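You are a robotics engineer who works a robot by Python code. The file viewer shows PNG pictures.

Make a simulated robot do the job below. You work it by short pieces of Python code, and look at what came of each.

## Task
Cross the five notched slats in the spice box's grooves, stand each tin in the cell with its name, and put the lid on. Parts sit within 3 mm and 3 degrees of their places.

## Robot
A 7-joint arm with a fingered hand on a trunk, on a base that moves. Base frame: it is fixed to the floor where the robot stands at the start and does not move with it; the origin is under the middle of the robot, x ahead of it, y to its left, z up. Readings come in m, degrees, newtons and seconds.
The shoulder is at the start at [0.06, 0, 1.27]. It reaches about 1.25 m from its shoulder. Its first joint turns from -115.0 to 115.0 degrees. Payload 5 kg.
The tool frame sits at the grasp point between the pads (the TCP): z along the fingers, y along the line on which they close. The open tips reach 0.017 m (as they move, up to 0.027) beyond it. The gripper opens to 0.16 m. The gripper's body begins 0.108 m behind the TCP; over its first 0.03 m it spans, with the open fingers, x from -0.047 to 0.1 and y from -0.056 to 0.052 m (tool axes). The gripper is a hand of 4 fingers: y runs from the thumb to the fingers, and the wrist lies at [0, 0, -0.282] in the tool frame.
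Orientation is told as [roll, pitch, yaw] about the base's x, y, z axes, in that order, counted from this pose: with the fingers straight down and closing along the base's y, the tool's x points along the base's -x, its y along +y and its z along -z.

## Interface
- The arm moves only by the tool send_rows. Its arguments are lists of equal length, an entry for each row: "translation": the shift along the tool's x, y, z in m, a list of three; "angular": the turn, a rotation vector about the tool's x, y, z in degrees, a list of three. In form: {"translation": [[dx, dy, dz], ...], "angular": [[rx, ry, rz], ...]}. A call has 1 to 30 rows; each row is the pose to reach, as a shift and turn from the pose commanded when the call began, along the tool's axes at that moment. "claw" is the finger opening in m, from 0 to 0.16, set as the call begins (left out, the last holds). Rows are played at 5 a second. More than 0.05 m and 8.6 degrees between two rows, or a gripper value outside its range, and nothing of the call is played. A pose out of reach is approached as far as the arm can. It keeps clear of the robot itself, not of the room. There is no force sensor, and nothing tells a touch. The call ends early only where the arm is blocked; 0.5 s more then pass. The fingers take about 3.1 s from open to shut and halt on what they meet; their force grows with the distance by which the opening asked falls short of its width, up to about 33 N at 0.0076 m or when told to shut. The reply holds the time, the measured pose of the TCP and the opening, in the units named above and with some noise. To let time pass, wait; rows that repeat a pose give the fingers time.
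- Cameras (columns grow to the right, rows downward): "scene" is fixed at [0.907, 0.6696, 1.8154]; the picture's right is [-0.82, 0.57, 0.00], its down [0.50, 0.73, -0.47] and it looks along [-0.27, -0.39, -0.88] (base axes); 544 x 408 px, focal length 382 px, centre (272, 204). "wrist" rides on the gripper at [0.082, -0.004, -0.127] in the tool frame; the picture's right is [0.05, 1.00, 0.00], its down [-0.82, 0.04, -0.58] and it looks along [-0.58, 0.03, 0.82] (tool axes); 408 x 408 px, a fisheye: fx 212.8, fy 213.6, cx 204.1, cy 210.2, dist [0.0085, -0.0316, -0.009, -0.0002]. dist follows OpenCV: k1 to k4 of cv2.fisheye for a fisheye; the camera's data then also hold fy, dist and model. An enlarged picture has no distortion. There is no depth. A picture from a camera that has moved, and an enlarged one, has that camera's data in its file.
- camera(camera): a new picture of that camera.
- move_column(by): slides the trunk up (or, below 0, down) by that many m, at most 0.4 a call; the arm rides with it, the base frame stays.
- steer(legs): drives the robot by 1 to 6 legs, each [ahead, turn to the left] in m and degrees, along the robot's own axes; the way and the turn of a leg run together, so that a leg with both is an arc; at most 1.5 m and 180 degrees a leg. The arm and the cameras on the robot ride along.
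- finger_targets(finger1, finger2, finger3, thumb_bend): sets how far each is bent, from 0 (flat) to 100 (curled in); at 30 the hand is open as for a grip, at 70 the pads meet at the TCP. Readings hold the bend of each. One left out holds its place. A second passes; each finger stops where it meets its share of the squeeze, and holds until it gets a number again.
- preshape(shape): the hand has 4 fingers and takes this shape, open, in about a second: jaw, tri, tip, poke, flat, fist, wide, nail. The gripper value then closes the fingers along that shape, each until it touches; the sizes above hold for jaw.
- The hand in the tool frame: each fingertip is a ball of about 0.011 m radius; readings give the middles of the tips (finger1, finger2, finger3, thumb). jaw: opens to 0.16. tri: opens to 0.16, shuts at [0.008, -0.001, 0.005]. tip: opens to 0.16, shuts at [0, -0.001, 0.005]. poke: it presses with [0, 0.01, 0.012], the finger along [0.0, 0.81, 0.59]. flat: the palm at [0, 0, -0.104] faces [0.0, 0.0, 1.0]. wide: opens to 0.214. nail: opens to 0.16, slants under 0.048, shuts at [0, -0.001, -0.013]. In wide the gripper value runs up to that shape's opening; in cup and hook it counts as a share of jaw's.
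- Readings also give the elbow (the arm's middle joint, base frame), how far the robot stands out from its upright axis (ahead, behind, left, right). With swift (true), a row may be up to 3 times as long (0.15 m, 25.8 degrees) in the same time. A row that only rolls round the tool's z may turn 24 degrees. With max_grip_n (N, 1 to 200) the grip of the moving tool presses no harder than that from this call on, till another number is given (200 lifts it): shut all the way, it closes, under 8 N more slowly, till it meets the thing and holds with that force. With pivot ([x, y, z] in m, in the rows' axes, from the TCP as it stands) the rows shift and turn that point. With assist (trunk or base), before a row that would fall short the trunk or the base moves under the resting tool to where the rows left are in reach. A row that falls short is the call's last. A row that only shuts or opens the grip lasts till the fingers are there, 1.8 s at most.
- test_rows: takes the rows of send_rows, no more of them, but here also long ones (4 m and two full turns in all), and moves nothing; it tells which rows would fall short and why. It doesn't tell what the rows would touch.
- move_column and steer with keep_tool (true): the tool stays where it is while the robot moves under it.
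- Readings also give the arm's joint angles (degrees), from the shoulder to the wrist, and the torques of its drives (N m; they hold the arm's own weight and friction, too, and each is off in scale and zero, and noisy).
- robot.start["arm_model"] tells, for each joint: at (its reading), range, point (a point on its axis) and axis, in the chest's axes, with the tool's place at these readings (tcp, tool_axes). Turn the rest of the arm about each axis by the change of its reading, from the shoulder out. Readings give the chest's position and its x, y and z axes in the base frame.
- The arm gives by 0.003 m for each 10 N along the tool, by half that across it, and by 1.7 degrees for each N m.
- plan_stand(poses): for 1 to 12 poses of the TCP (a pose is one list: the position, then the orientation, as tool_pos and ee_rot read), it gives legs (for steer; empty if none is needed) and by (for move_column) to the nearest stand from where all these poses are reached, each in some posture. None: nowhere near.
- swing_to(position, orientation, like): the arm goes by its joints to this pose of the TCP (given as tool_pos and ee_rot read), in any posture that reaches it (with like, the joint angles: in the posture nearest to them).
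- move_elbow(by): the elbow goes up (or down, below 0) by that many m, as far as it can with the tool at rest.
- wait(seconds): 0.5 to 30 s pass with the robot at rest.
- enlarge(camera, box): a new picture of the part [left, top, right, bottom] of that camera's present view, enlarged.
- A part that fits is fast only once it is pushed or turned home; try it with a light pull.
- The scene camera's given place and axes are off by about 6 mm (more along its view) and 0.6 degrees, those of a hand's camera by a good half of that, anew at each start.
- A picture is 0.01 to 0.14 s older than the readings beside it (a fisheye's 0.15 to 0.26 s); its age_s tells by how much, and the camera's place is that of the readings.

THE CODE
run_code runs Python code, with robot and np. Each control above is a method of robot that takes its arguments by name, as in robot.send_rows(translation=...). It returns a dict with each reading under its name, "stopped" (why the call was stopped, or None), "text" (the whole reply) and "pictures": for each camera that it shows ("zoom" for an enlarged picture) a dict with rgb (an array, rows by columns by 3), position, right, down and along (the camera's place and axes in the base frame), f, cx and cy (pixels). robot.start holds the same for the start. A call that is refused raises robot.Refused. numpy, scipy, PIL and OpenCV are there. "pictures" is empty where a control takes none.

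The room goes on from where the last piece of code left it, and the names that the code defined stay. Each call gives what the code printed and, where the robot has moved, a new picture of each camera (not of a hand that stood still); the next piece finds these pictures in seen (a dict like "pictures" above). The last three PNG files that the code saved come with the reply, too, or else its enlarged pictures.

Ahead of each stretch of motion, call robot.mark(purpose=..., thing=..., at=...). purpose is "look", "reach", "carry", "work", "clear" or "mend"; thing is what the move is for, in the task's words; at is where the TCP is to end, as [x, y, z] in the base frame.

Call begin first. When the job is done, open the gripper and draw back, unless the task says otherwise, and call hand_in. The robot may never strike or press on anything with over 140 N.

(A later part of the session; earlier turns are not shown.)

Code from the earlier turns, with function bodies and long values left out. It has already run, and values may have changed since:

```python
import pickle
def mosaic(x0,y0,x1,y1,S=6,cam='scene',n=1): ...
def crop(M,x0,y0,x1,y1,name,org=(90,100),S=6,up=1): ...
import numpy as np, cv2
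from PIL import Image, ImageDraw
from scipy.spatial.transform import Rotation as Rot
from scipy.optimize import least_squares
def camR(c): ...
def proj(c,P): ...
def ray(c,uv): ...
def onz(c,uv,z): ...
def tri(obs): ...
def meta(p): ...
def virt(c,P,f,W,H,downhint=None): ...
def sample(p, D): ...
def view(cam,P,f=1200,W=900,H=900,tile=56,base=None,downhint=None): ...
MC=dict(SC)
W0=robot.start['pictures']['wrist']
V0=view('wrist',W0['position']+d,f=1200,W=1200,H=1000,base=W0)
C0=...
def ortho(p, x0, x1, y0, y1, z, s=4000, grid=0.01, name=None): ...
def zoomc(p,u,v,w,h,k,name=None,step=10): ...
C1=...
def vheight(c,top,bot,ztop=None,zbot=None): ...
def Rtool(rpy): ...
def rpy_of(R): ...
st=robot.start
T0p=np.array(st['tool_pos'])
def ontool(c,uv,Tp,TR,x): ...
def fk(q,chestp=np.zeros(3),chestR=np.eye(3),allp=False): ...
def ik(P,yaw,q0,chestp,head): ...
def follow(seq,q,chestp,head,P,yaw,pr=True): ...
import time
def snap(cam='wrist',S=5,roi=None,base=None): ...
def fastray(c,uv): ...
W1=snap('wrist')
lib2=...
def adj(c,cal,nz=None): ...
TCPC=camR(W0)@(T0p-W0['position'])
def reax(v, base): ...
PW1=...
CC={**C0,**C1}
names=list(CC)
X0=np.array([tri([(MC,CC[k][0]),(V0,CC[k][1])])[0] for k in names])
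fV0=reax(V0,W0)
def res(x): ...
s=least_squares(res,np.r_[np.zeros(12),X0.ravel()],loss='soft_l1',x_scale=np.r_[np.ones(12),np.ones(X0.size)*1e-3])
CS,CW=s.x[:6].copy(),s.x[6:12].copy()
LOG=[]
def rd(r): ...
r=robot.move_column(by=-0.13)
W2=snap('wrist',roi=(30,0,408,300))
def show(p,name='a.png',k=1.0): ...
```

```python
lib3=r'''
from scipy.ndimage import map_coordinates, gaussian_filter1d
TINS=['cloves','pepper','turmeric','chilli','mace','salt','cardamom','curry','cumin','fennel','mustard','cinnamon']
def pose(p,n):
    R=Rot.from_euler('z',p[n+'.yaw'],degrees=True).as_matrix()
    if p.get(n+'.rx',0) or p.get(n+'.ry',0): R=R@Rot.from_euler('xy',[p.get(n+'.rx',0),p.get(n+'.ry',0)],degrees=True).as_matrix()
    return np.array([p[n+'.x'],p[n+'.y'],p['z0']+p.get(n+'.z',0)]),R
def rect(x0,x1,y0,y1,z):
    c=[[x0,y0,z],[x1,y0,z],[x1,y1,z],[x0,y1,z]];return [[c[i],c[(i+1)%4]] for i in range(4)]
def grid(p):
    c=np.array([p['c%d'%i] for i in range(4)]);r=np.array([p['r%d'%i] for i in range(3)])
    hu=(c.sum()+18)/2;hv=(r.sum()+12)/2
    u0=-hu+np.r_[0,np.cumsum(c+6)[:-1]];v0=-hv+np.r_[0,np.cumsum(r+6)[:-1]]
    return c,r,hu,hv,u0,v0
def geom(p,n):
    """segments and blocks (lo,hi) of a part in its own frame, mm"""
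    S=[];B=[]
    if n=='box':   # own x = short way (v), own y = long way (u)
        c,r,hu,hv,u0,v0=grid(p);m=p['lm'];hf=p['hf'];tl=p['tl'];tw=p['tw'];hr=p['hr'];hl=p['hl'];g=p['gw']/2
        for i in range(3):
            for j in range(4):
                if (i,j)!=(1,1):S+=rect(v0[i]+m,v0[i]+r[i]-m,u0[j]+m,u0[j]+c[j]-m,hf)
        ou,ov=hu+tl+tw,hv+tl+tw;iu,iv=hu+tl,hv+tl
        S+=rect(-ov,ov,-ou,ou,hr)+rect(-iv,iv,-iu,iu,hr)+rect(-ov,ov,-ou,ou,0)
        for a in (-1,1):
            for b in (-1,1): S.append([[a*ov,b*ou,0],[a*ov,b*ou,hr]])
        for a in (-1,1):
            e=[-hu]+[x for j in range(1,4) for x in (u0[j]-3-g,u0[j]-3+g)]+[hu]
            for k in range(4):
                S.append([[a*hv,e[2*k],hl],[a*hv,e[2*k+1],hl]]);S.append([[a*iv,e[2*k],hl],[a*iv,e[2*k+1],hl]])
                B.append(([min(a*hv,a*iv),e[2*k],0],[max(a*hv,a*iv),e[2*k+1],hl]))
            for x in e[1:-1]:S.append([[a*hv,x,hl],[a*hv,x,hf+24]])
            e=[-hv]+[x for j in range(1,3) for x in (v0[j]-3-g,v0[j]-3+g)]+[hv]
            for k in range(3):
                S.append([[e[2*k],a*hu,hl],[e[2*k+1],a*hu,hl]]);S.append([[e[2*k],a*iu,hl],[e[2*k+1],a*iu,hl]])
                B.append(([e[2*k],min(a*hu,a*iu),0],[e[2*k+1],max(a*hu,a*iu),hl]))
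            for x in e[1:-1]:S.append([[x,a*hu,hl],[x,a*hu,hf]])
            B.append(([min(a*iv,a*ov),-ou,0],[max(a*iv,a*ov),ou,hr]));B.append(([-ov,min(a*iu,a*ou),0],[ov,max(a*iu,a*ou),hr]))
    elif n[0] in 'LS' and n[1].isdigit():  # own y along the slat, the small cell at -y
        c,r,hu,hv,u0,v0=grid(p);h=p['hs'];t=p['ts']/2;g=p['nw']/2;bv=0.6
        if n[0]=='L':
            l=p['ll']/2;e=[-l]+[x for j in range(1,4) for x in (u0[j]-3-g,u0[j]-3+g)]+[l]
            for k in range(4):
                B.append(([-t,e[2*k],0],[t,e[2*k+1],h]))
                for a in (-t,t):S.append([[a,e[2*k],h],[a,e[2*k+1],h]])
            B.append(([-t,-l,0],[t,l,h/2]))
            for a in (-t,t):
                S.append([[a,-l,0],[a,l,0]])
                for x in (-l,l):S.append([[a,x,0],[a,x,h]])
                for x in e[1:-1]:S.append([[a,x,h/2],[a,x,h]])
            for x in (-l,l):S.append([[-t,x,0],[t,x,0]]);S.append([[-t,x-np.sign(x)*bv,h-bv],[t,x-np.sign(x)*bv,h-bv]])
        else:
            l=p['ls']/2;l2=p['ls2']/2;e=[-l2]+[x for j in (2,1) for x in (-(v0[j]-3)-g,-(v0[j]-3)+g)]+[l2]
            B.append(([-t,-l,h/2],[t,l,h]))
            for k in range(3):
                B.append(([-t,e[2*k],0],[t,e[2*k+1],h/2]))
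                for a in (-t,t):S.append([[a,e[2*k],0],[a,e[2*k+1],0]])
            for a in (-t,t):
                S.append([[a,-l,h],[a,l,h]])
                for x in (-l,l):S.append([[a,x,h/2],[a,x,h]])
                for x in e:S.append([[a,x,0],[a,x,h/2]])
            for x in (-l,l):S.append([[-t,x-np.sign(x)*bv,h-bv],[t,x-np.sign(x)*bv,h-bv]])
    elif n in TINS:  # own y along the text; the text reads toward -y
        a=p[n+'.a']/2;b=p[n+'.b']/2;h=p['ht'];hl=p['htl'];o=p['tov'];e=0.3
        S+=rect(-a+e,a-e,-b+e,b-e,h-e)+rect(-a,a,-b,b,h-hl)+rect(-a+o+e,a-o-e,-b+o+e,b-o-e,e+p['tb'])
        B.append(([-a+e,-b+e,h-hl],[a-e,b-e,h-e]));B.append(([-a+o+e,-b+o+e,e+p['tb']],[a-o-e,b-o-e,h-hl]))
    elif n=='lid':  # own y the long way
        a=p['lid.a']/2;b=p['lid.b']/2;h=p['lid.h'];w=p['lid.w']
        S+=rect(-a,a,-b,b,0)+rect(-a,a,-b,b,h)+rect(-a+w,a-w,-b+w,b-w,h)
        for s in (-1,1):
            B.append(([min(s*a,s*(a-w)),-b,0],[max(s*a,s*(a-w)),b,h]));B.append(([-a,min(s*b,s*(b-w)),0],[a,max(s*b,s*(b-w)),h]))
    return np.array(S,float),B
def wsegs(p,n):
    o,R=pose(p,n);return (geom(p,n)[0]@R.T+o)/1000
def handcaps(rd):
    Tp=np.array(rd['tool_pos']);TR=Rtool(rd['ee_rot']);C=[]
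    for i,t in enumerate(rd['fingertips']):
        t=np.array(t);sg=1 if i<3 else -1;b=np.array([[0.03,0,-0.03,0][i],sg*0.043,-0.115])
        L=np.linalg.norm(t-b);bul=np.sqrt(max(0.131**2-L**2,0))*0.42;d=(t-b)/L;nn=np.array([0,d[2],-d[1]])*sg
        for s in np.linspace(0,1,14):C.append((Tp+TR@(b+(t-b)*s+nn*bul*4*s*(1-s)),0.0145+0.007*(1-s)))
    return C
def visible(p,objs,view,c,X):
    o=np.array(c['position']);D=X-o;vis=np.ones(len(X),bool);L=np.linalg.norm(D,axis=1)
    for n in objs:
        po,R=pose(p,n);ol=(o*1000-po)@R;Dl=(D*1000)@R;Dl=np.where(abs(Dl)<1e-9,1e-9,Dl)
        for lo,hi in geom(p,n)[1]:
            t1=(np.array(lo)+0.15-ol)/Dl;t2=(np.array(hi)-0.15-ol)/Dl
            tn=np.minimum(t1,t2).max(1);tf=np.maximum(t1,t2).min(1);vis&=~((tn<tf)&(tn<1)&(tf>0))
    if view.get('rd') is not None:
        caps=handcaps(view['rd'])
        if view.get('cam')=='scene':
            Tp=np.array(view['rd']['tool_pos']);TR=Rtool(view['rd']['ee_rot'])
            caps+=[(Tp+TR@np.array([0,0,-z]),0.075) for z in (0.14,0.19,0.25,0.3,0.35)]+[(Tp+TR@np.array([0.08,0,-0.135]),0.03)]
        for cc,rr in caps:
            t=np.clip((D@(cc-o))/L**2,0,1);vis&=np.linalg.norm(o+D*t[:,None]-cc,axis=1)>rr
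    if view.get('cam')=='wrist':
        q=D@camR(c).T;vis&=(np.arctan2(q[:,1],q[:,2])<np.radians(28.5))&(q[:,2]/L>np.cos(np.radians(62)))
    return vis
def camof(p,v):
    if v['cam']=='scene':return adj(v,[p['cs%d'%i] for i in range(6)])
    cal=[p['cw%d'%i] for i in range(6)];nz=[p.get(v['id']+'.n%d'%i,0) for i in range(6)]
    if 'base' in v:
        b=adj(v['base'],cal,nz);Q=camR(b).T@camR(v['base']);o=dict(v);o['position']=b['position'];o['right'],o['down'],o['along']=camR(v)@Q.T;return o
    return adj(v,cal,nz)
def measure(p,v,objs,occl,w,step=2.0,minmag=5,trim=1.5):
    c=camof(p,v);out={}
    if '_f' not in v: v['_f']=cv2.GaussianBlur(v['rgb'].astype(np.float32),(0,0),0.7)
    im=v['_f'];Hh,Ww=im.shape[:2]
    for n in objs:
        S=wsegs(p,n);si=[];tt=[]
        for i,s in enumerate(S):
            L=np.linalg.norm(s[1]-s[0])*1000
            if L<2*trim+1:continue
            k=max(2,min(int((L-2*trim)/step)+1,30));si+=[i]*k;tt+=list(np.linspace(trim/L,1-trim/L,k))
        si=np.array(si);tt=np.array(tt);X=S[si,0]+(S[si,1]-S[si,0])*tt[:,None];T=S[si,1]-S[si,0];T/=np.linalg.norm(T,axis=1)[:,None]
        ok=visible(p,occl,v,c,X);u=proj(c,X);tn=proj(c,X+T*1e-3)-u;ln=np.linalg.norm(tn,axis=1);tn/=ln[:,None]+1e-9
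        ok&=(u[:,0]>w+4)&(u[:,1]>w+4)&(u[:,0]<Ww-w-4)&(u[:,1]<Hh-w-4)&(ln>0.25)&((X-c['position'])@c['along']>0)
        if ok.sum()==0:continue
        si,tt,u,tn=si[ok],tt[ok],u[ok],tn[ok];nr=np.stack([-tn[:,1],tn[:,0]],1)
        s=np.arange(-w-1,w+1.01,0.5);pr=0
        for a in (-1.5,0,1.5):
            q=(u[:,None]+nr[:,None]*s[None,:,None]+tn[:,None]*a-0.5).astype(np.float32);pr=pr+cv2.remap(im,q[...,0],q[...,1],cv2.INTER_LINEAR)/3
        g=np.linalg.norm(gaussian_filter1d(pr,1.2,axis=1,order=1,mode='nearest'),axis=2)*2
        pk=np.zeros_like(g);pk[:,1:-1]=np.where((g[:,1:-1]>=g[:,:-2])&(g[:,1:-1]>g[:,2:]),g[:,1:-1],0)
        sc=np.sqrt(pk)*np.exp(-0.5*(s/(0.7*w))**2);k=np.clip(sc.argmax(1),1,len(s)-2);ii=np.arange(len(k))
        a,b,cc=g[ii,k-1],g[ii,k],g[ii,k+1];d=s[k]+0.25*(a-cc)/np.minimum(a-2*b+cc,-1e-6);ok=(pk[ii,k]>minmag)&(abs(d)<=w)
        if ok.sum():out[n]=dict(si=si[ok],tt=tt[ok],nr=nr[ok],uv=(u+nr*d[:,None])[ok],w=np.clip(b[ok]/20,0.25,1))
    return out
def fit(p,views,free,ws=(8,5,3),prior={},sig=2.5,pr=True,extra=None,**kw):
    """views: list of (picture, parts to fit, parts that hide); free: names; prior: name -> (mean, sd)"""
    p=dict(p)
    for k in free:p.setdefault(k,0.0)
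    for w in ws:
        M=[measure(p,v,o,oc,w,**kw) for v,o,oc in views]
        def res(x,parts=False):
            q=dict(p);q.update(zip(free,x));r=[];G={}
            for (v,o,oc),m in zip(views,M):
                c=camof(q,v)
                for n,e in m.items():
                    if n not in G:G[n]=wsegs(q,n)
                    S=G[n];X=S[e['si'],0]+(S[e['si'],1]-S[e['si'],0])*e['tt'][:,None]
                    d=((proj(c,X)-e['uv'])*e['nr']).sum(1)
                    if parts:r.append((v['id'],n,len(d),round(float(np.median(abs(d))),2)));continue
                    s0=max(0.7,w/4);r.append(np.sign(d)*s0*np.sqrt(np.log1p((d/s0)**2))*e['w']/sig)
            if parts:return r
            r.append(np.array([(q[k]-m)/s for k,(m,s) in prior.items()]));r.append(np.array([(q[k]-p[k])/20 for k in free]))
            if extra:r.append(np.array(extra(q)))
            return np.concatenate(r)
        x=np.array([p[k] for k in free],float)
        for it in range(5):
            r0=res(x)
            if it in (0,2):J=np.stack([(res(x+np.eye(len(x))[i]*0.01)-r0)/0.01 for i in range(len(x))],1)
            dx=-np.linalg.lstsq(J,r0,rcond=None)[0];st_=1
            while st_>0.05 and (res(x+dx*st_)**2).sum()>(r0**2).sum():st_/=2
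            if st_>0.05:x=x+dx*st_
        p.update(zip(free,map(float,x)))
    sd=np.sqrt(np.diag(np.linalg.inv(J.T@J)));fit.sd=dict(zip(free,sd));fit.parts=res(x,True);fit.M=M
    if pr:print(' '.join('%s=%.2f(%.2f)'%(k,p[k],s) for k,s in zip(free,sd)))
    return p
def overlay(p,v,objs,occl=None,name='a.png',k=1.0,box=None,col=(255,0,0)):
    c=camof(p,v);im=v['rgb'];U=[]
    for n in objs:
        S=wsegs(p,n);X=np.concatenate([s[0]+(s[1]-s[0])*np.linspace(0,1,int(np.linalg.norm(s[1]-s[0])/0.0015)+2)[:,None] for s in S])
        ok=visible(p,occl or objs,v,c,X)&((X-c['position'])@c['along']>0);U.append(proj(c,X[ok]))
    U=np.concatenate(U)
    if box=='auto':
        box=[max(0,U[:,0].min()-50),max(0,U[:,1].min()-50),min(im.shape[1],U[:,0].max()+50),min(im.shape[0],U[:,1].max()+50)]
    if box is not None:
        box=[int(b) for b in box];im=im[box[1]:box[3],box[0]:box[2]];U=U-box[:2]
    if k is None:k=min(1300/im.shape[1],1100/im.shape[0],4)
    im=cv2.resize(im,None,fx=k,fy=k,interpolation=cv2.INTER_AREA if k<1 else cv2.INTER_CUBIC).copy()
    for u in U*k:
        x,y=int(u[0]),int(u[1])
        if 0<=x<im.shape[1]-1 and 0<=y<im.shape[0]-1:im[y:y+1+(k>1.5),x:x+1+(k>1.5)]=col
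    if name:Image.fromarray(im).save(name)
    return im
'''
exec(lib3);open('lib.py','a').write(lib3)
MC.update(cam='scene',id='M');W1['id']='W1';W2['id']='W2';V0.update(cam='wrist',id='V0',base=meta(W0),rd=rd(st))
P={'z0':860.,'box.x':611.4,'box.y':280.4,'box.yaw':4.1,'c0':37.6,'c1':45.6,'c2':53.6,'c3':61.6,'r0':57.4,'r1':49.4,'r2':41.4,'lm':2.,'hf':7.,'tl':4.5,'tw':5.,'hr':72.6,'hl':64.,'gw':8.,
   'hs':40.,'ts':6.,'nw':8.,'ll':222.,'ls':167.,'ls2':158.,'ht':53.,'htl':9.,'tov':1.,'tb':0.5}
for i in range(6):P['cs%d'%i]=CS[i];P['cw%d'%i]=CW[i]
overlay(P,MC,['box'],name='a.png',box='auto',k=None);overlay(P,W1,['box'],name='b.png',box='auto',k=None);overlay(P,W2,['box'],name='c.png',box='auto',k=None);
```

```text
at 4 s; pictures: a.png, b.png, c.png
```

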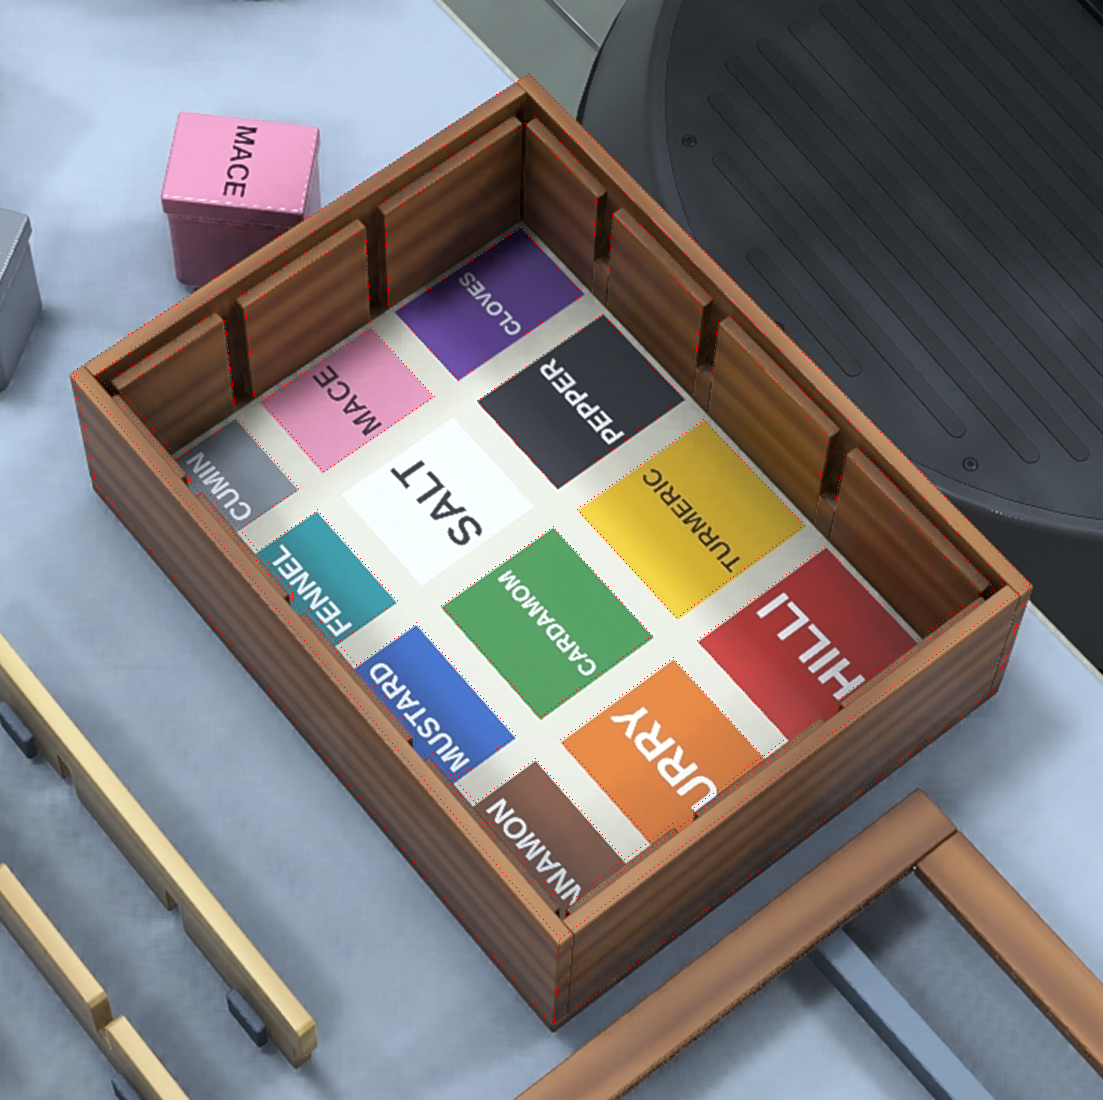

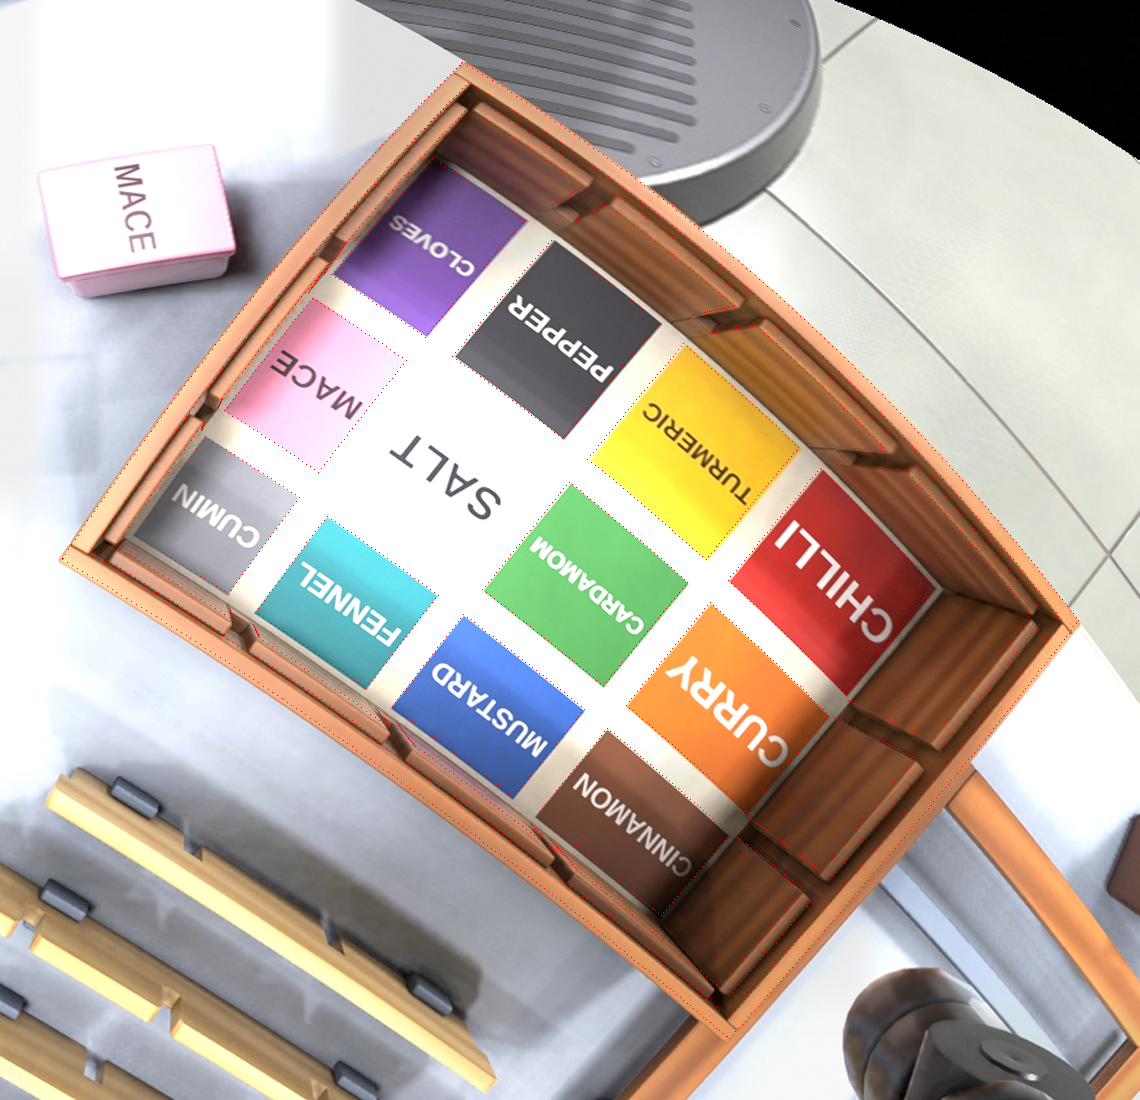

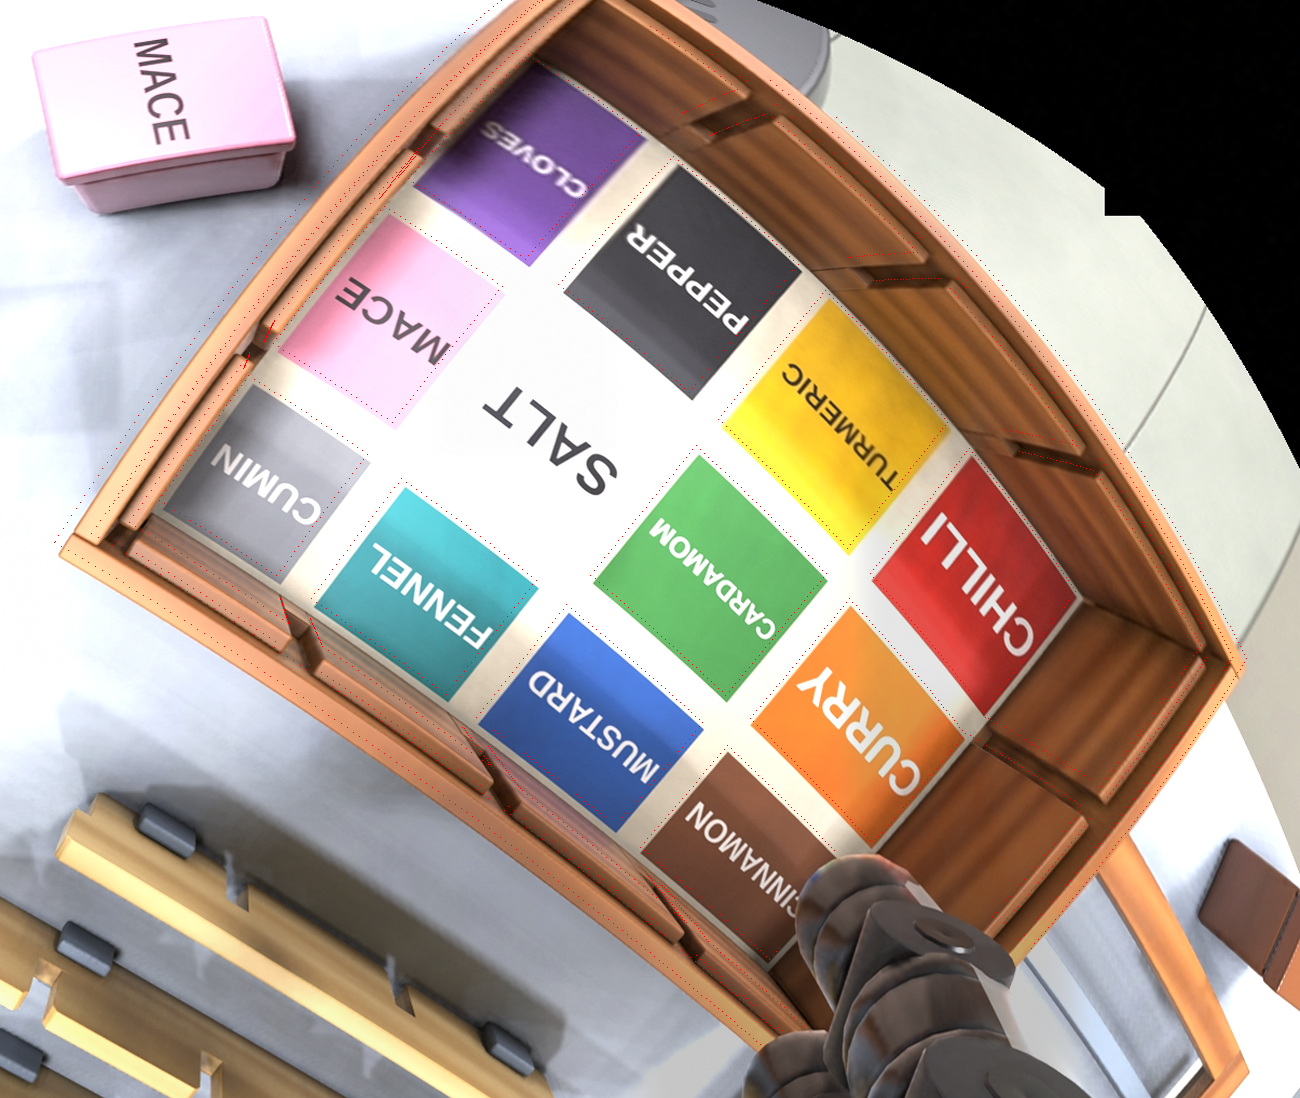

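```python
def calprior(ids):
    pr={}
    for i,s in enumerate([.6,.6,.6,6,6,9]):pr['cs%d'%i]=(0,s)
    for i,s in enumerate([.35,.35,.35,3,3,4]):pr['cw%d'%i]=(0,s)
    for k in ids:
        for i,s in enumerate([.08,.08,.08,.5,.5,.5]):pr[k+'.n%d'%i]=(0,s)
    return pr
pr=calprior(['V0','W1','W2'])
t0=time.time()
P=fit(P,[(v,['box'],['box']) for v in (MC,V0,W1,W2)],list(pr)+['z0','box.x','box.y','box.yaw'],ws=(12,8),prior=pr,step=4)
BD=['c0','c1','c2','c3','r0','r1','r2','lm','hf','tl','tw','hr','hl','gw']
P=fit(P,[(v,['box'],['box']) for v in (MC,V0,W1,W2)],list(pr)+['z0','box.x','box.y','box.yaw']+BD,ws=(6,4),prior=pr,step=3)
print(fit.parts,time.time()-t0)
cM=camof(P,MC)
TC={'cardamom':([(885,135),(973,149),(953,221),(863,208)],-136),'chilli':([(655,243),(743,291),(673,372),(583,321)],21),'mace':([(895,366),(991,376),(980,436),(882,424)],45),
'cumin':([(722,420),(793,434),(765,493),(695,478)],129),'salt':([(503,351),(581,376),(536,452),(456,425)],-50),'pepper':([(339,351),(402,395),(318,470),(255,424)],-74),
'fennel':([(421,609),(512,579),(535,637),(441,670)],171),'curry':([(143,622),(245,587),(277,690),(172,728)],81),'mustard':([(214,773),(319,717),(355,781),(248,840)],180),
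'turmeric':([(772,1264),(911,1273),(899,1408),(755,1398)],-130),'cloves':([(1019,1534),(1082,1605),(974,1718),(911,1643)],101),'cinnamon':([(1663,909),(1790,975),(1751,1049),(1622,982)],-64)}
for n,(cs_,hd) in TC.items():
    X=onz(cM,np.array(cs_,float),(P['z0']+P['ht'])/1000)[:,:2]*1000;c=X.mean(0)
    e1=(X[1]-X[0]+X[2]-X[3])/2;e2=(X[2]-X[1]+X[3]-X[0])/2;t=np.array([np.cos(np.radians(hd)),np.sin(np.radians(hd))])
    if abs(e2@t)/np.linalg.norm(e2)>abs(e1@t)/np.linalg.norm(e1):e1,e2=e2,e1
    e1*=np.sign(e1@t);yaw=np.degrees(np.arctan2(e1[1],e1[0]))+90
    P.update({n+'.x':c[0],n+'.y':c[1],n+'.yaw':(yaw+180)%360-180,n+'.b':np.linalg.norm(e1),n+'.a':np.linalg.norm(e2)})
    print(n,c.round(1),round(P[n+'.yaw'],1),round(P[n+'.a'],1),round(P[n+'.b'],1))
SL={'S1':((754.5,711.5),(981,991),0),'L2':((641.5,720.5),(941,1103),0),'S3':((596,818.5),(818,1113),180),'L4':((480,827),(774,1232),180),'S5':((429,931),(647,1243),0)}
for n,(a,b,fl) in SL.items():
    X=onz(cM,np.array([a,b],float),(P['z0']+P['hs'])/1000)[:,:2]*1000;c=X.mean(0);e=X[1]-X[0]
    P.update({n+'.x':c[0],n+'.y':c[1],n+'.yaw':np.degrees(np.arctan2(e[1],e[0]))-90+fl});print(n,c.round(1),P[n+'.yaw'],np.linalg.norm(e))
X=onz(cM,np.array([(972,1159),(1400,828),(1694,1144),(1257,1523)],float),0.888)[:,:2]*1000;print(X,X.mean(0),np.linalg.norm(X-np.roll(X,1,0),axis=1))
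```

```text
cs0=1.24(0.10) cs1=0.77(0.09) cs2=-0.36(0.15) cs3=-8.13(2.27) cs4=12.36(2.67) cs5=-2.46(2.82) cw0=-0.00(0.06) cw1=0.45(0.11) cw2=-0.23(0.13) cw3=4.58(1.46) cw4=3.06(2.07) cw5=-5.84(2.76) V0.n0=-0.06(0.06) V0.n1=0.02(0.07) V0.n2=0.03(0.05) V0.n3=-0.77(0.48) V0.n4=0.83(0.48) V0.n5=-0.15(0.41) W1.n0=0.02(0.06) W1.n1=-0.16(0.06) W1.n2=0.10(0.05) W1.n3=0.61(0.38) W1.n4=0.87(0.38) W1.n5=-0.58(0.36) W2.n0=0.10(0.06) W2.n1=-0.05(0.06) W2.n2=-0.02(0.05) W2.n3=0.69(0.38) W2.n4=-1.10(0.37) W2.n5=0.87(0.36) z0=866.75(3.14) box.x=610.54(1.12) box.y=286.85(1.61) box.yaw=4.16(0.15)
cs0=1.48(0.06) cs1=0.96(0.06) cs2=-0.75(0.13) cs3=-15.16(2.00) cs4=25.15(2.47) cs5=-13.48(3.54) cw0=-0.05(0.07) cw1=0.59(0.09) cw2=-0.50(0.10) cw3=2.09(1.64) cw4=8.56(2.00) cw5=-0.84(2.82) V0.n0=0.00(0.06) V0.n1=-0.03(0.07) V0.n2=0.06(0.05) V0.n3=-0.81(0.48) V0.n4=0.29(0.49) V0.n5=0.00(0.43) W1.n0=0.03(0.06) W1.n1=-0.11(0.06) W1.n2=0.13(0.05) W1.n3=0.67(0.38) W1.n4=1.08(0.38) W1.n5=-0.22(0.39) W2.n0=-0.01(0.06) W2.n1=-0.12(0.06) W2.n2=0.03(0.05) W2.n3=0.51(0.38) W2.n4=-0.74(0.38) W2.n5=0.37(0.40) z0=861.20(3.42) box.x=616.94(1.69) box.y=290.42(1.23) box.yaw=4.49(0.12) c0=38.40(0.15) c1=46.12(0.18) c2=54.19(0.20) c3=62.34(0.22) r0=58.16(0.20) r1=50.17(0.18) r2=42.31(0.15) lm=2.08(0.03) hf=7.29(0.46) tl=4.38(0.06) tw=5.31(0.07) hr=73.17(0.52) hl=64.70(0.50) gw=7.59(0.12)
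[('M', 'box', 1326, 0.64), ('V0', 'box', 1066, 0.38), ('W1', 'box', 1570, 0.33), ('W2', 'box', 1383, 0.39)] 2.932650089263916
cardamom [559.1   8.1] -44.7 46.1 48.6
chilli [706.3   8.7] 114.2 54.7 57.5
mace [624.8 129.4] 138.2 46.9 34.7
cumin [717.6 106.5] -137.1 34.8 34.5
salt [790.7  20.3] 35.5 46.7 41.8
pepper [868.  -24.4] 18.9 54.0 42.3
fennel [862.4 119.1] -101.1 33.5 42.6
curry [968.7  68.6] 169.7 46.2 57.7
mustard [966.2 142.1] -89.8 37.3 49.4
turmeric [891.1 476.8] -37.4 54.5 50.6
cloves [895.3 597.6] -170.4 53.4 33.7
cinnamon [513.8 555.1] 25.6 38.9 57.8
S1 [772.8 303.5] 4.324204485664765 167.618066429552
L2 [814.8 307.3] 4.34461067538281 223.2126280375476
S3 [856.5 310.7] 184.30086250175336 167.36089239132625
L4 [898.1 314.6] 184.29841569685408 223.7431645808707
S5 [939.9 318.2] 4.327354215329677 167.8612771253855
[[806.57613702 441.7786852 ]
 [567.8881514  422.07696214]
 [554.72867437 603.26239453]
 [792.67874822 620.85506201]] [680.46792775 521.99327597] [179.6148272  239.49971266 181.66268946 238.59953812]
at 4 s; pictures: none, as the robot has not moved
```

```python
P.update({'lid.x':680.5,'lid.y':522.,'lid.yaw':94.4,'lid.z':18.,'lid.h':9.,'lid.a':180.5,'lid.b':238.5,'lid.w':17.})
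SLN=['S1','L2','S3','L4','S5'];ALL=['box']+SLN+TINS+['lid']
def pn(ns,ks=('x','y','yaw')):return [n+'.'+k for n in ns for k in ks]
VW=[MC,V0,W1,W2]
P=fit(P,[(v,SLN+TINS+['lid'],ALL) for v in (MC,W1)],pn(SLN+TINS+['lid'])+['hs','ht','lid.z'],ws=(8,6),step=4,pr=False)
GD=BD+['hs','ll','ls','ls2','nw','ts','ht','htl','tov','tb','lid.z','lid.h','lid.a','lid.b','lid.w']
t0=time.time()
P=fit(P,[(v,ALL,ALL) for v in VW],list(pr)+['z0']+pn(ALL)+GD+pn(TINS,'ab'),ws=(6,5,4,3),prior=pr,step=3)
print(fit.parts,time.time()-t0)
overlay(P,MC,ALL,name='a.png',k=0.8);overlay(P,W1,ALL,name='b.png',box='auto',k=0.9);overlay(P,V0,ALL,name='c.png');
```

```text
cs0=1.79(0.03) cs1=1.21(0.03) cs2=-0.65(0.08) cs3=-23.59(1.30) cs4=33.10(1.96) cs5=-26.76(2.95) cw0=0.08(0.05) cw1=0.58(0.06) cw2=-0.26(0.07) cw3=-0.72(1.26) cw4=16.60(1.61) cw5=-3.59(2.45) V0.n0=-0.04(0.05) V0.n1=-0.11(0.06) V0.n2=0.07(0.04) V0.n3=-1.80(0.46) V0.n4=0.89(0.48) V0.n5=0.24(0.40) W1.n0=0.09(0.05) W1.n1=-0.21(0.05) W1.n2=0.12(0.04) W1.n3=1.64(0.35) W1.n4=1.03(0.35) W1.n5=0.17(0.35) W2.n0=0.06(0.05) W2.n1=-0.26(0.05) W2.n2=-0.02(0.04) W2.n3=1.14(0.35) W2.n4=-0.80(0.35) W2.n5=-0.04(0.37) z0=865.37(2.98) box.x=622.75(1.30) box.y=292.51(0.90) box.yaw=4.27(0.08) S1.x=779.21(1.60) S1.y=304.98(1.03) S1.yaw=4.11(0.11) L2.x=821.47(1.68) L2.y=307.88(1.04) L2.yaw=4.15(0.09) S3.x=863.68(1.77) S3.y=311.25(1.09) S3.yaw=184.09(0.13) L4.x=906.00(1.86) L4.y=314.19(1.12) L4.yaw=184.15(0.09) S5.x=948.01(1.95) S5.y=316.74(1.13) S5.yaw=4.10(0.14) cloves.x=903.34(1.93) cloves.y=601.18(1.40) cloves.yaw=-170.20(0.56) pepper.x=874.45(1.80) pepper.y=-25.64(1.28) pepper.yaw=17.87(0.51) turmeric.x=898.81(1.89) turmeric.y=479.06(1.23) turmeric.yaw=-38.37(0.39) chilli.x=712.36(1.46) chilli.y=8.60(1.10) chilli.yaw=112.70(0.26) mace.x=631.13(1.32) mace.y=131.45(0.94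) mace.yaw=138.22(0.39) salt.x=797.11(1.64) salt.y=20.03(1.16) salt.yaw=33.94(0.59) cardamom.x=565.76(1.23) cardamom.y=9.78(1.02) cardamom.yaw=-45.16(0.43) curry.x=976.41(2.01) curry.y=69.63(1.30) curry.yaw=170.64(0.53) cumin.x=723.01(1.49) cumin.y=107.76(1.01) cumin.yaw=-141.28(0.54) fennel.x=869.72(1.78) fennel.y=120.41(1.16) fennel.yaw=-100.98(0.72) mustard.x=973.64(2.01) mustard.y=143.22(1.24) mustard.yaw=-90.58(0.88) cinnamon.x=518.90(1.26) cinnamon.y=560.88(1.23) cinnamon.yaw=24.81(0.44) lid.x=686.91(1.49) lid.y=525.40(1.17) lid.yaw=94.15(0.11) c0=38.68(0.14) c1=46.47(0.16) c2=54.64(0.18) c3=62.86(0.19) r0=58.57(0.17) r1=50.57(0.16) r2=42.74(0.14) lm=2.12(0.03) hf=7.78(0.33) tl=4.42(0.06) tw=5.38(0.08) hr=73.90(0.38) hl=65.45(0.36) gw=7.57(0.13) hs=40.18(0.29) ll=226.57(0.80) ls=170.24(0.65) ls2=163.13(0.60) nw=7.45(0.17) ts=6.10(0.07) ht=55.10(0.34) htl=9.04(0.19) tov=0.88(0.16) tb=0.45(0.43) lid.z=18.80(0.60) lid.h=7.76(0.58) lid.a=181.80(0.54) lid.b=240.49(0.66) lid.w=17.21(0.18) cloves.a=53.82(0.40) cloves.b=34.18(0.38) pepper.a=54.36(0.32) pepper.b=42.69(0.55) turmeric.a=55.34(0.31) turmeric.b=51.18(0.38) chilli.a=55.00(0.26) chilli.b=58.90(0.27) mace.a=47.36(0.34) mace.b=35.22(0.29) salt.a=47.22(0.44) salt.b=42.32(0.44) cardamom.a=47.11(0.29) cardamom.b=48.67(0.45) curry.a=46.69(0.35) curry.b=58.22(0.73) cumin.a=35.15(0.52) cumin.b=34.68(0.26) fennel.a=34.43(0.75) fennel.b=43.02(0.34) mustard.a=37.03(0.78) mustard.b=51.16(0.49) cinnamon.a=39.35(0.29) cinnamon.b=59.99(0.85)
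[('M', 'box', 1260, 0.8), ('M', 'S1', 155, 1.04), ('M', 'L2', 254, 1.02), ('M', 'S3', 162, 1.18), ('M', 'L4', 252, 0.73), ('M', 'S5', 163, 1.05), ('M', 'cloves', 110, 0.7), ('M', 'pepper', 124, 0.61), ('M', 'turmeric', 124, 1.76), ('M', 'chilli', 145, 0.93), ('M', 'mace', 69, 0.69), ('M', 'salt', 107, 1.12), ('M', 'cardamom', 107, 0.71), ('M', 'curry', 117, 1.15), ('M', 'cumin', 64, 0.57), ('M', 'fennel', 71, 0.8), ('M', 'mustard', 105, 0.94), ('M', 'cinnamon', 116, 1.46), ('M', 'lid', 300, 0.72), ('V0', 'box', 984, 0.39), ('V0', 'pepper', 57, 0.73), ('V0', 'chilli', 111, 0.7), ('V0', 'mace', 50, 0.7), ('V0', 'salt', 24, 0.83), ('V0', 'cardamom', 107, 0.26), ('V0', 'curry', 3, 2.36), ('V0', 'cinnamon', 33, 0.94), ('V0', 'lid', 94, 1.21), ('W1', 'box', 1545, 0.37), ('W1', 'S1', 155, 0.71), ('W1', 'L2', 242, 0.43), ('W1', 'S3', 168, 0.61), ('W1', 'L4', 254, 0.47), ('W1', 'S5', 161, 0.88), ('W1', 'cloves', 110, 1.18), ('W1', 'pepper', 116, 0.66), ('W1', 'turmeric', 122, 0.52), ('W1', 'chilli', 146, 0.67), ('W1', 'mace', 82, 0.5), ('W1', 'salt', 51, 0.65), ('W1', 'cardamom', 4, 2.8), ('W1', 'curry', 35, 0.37), ('W1', 'cumin', 54, 0.48), ('W1', 'fennel', 72, 1.05), ('W1', 'mustard', 55, 1.02), ('W1', 'cinnamon', 109, 0.55), ('W1', 'lid', 89, 0.81), ('W2', 'box', 1351, 0.42), ('W2', 'S1', 155, 0.63), ('W2', 'L2', 243, 0.42), ('W2', 'S3', 156, 0.4), ('W2', 'L4', 252, 0.43), ('W2', 'S5', 126, 0.45), ('W2', 'cloves', 24, 1.51), ('W2', 'pepper', 19, 0.22), ('W2', 'turmeric', 109, 0.77), ('W2', 'chilli', 101, 0.28), ('W2', 'mace', 83, 0.52), ('W2', 'salt', 57, 1.02), ('W2', 'curry', 52, 0.49), ('W2', 'cumin', 54, 0.26), ('W2', 'fennel', 23, 0.31), ('W2', 'cinnamon', 62, 0.97), ('W2', 'lid', 56, 1.41)] 23.152200937271118
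at 4 s; pictures: a.png, b.png, c.png
```

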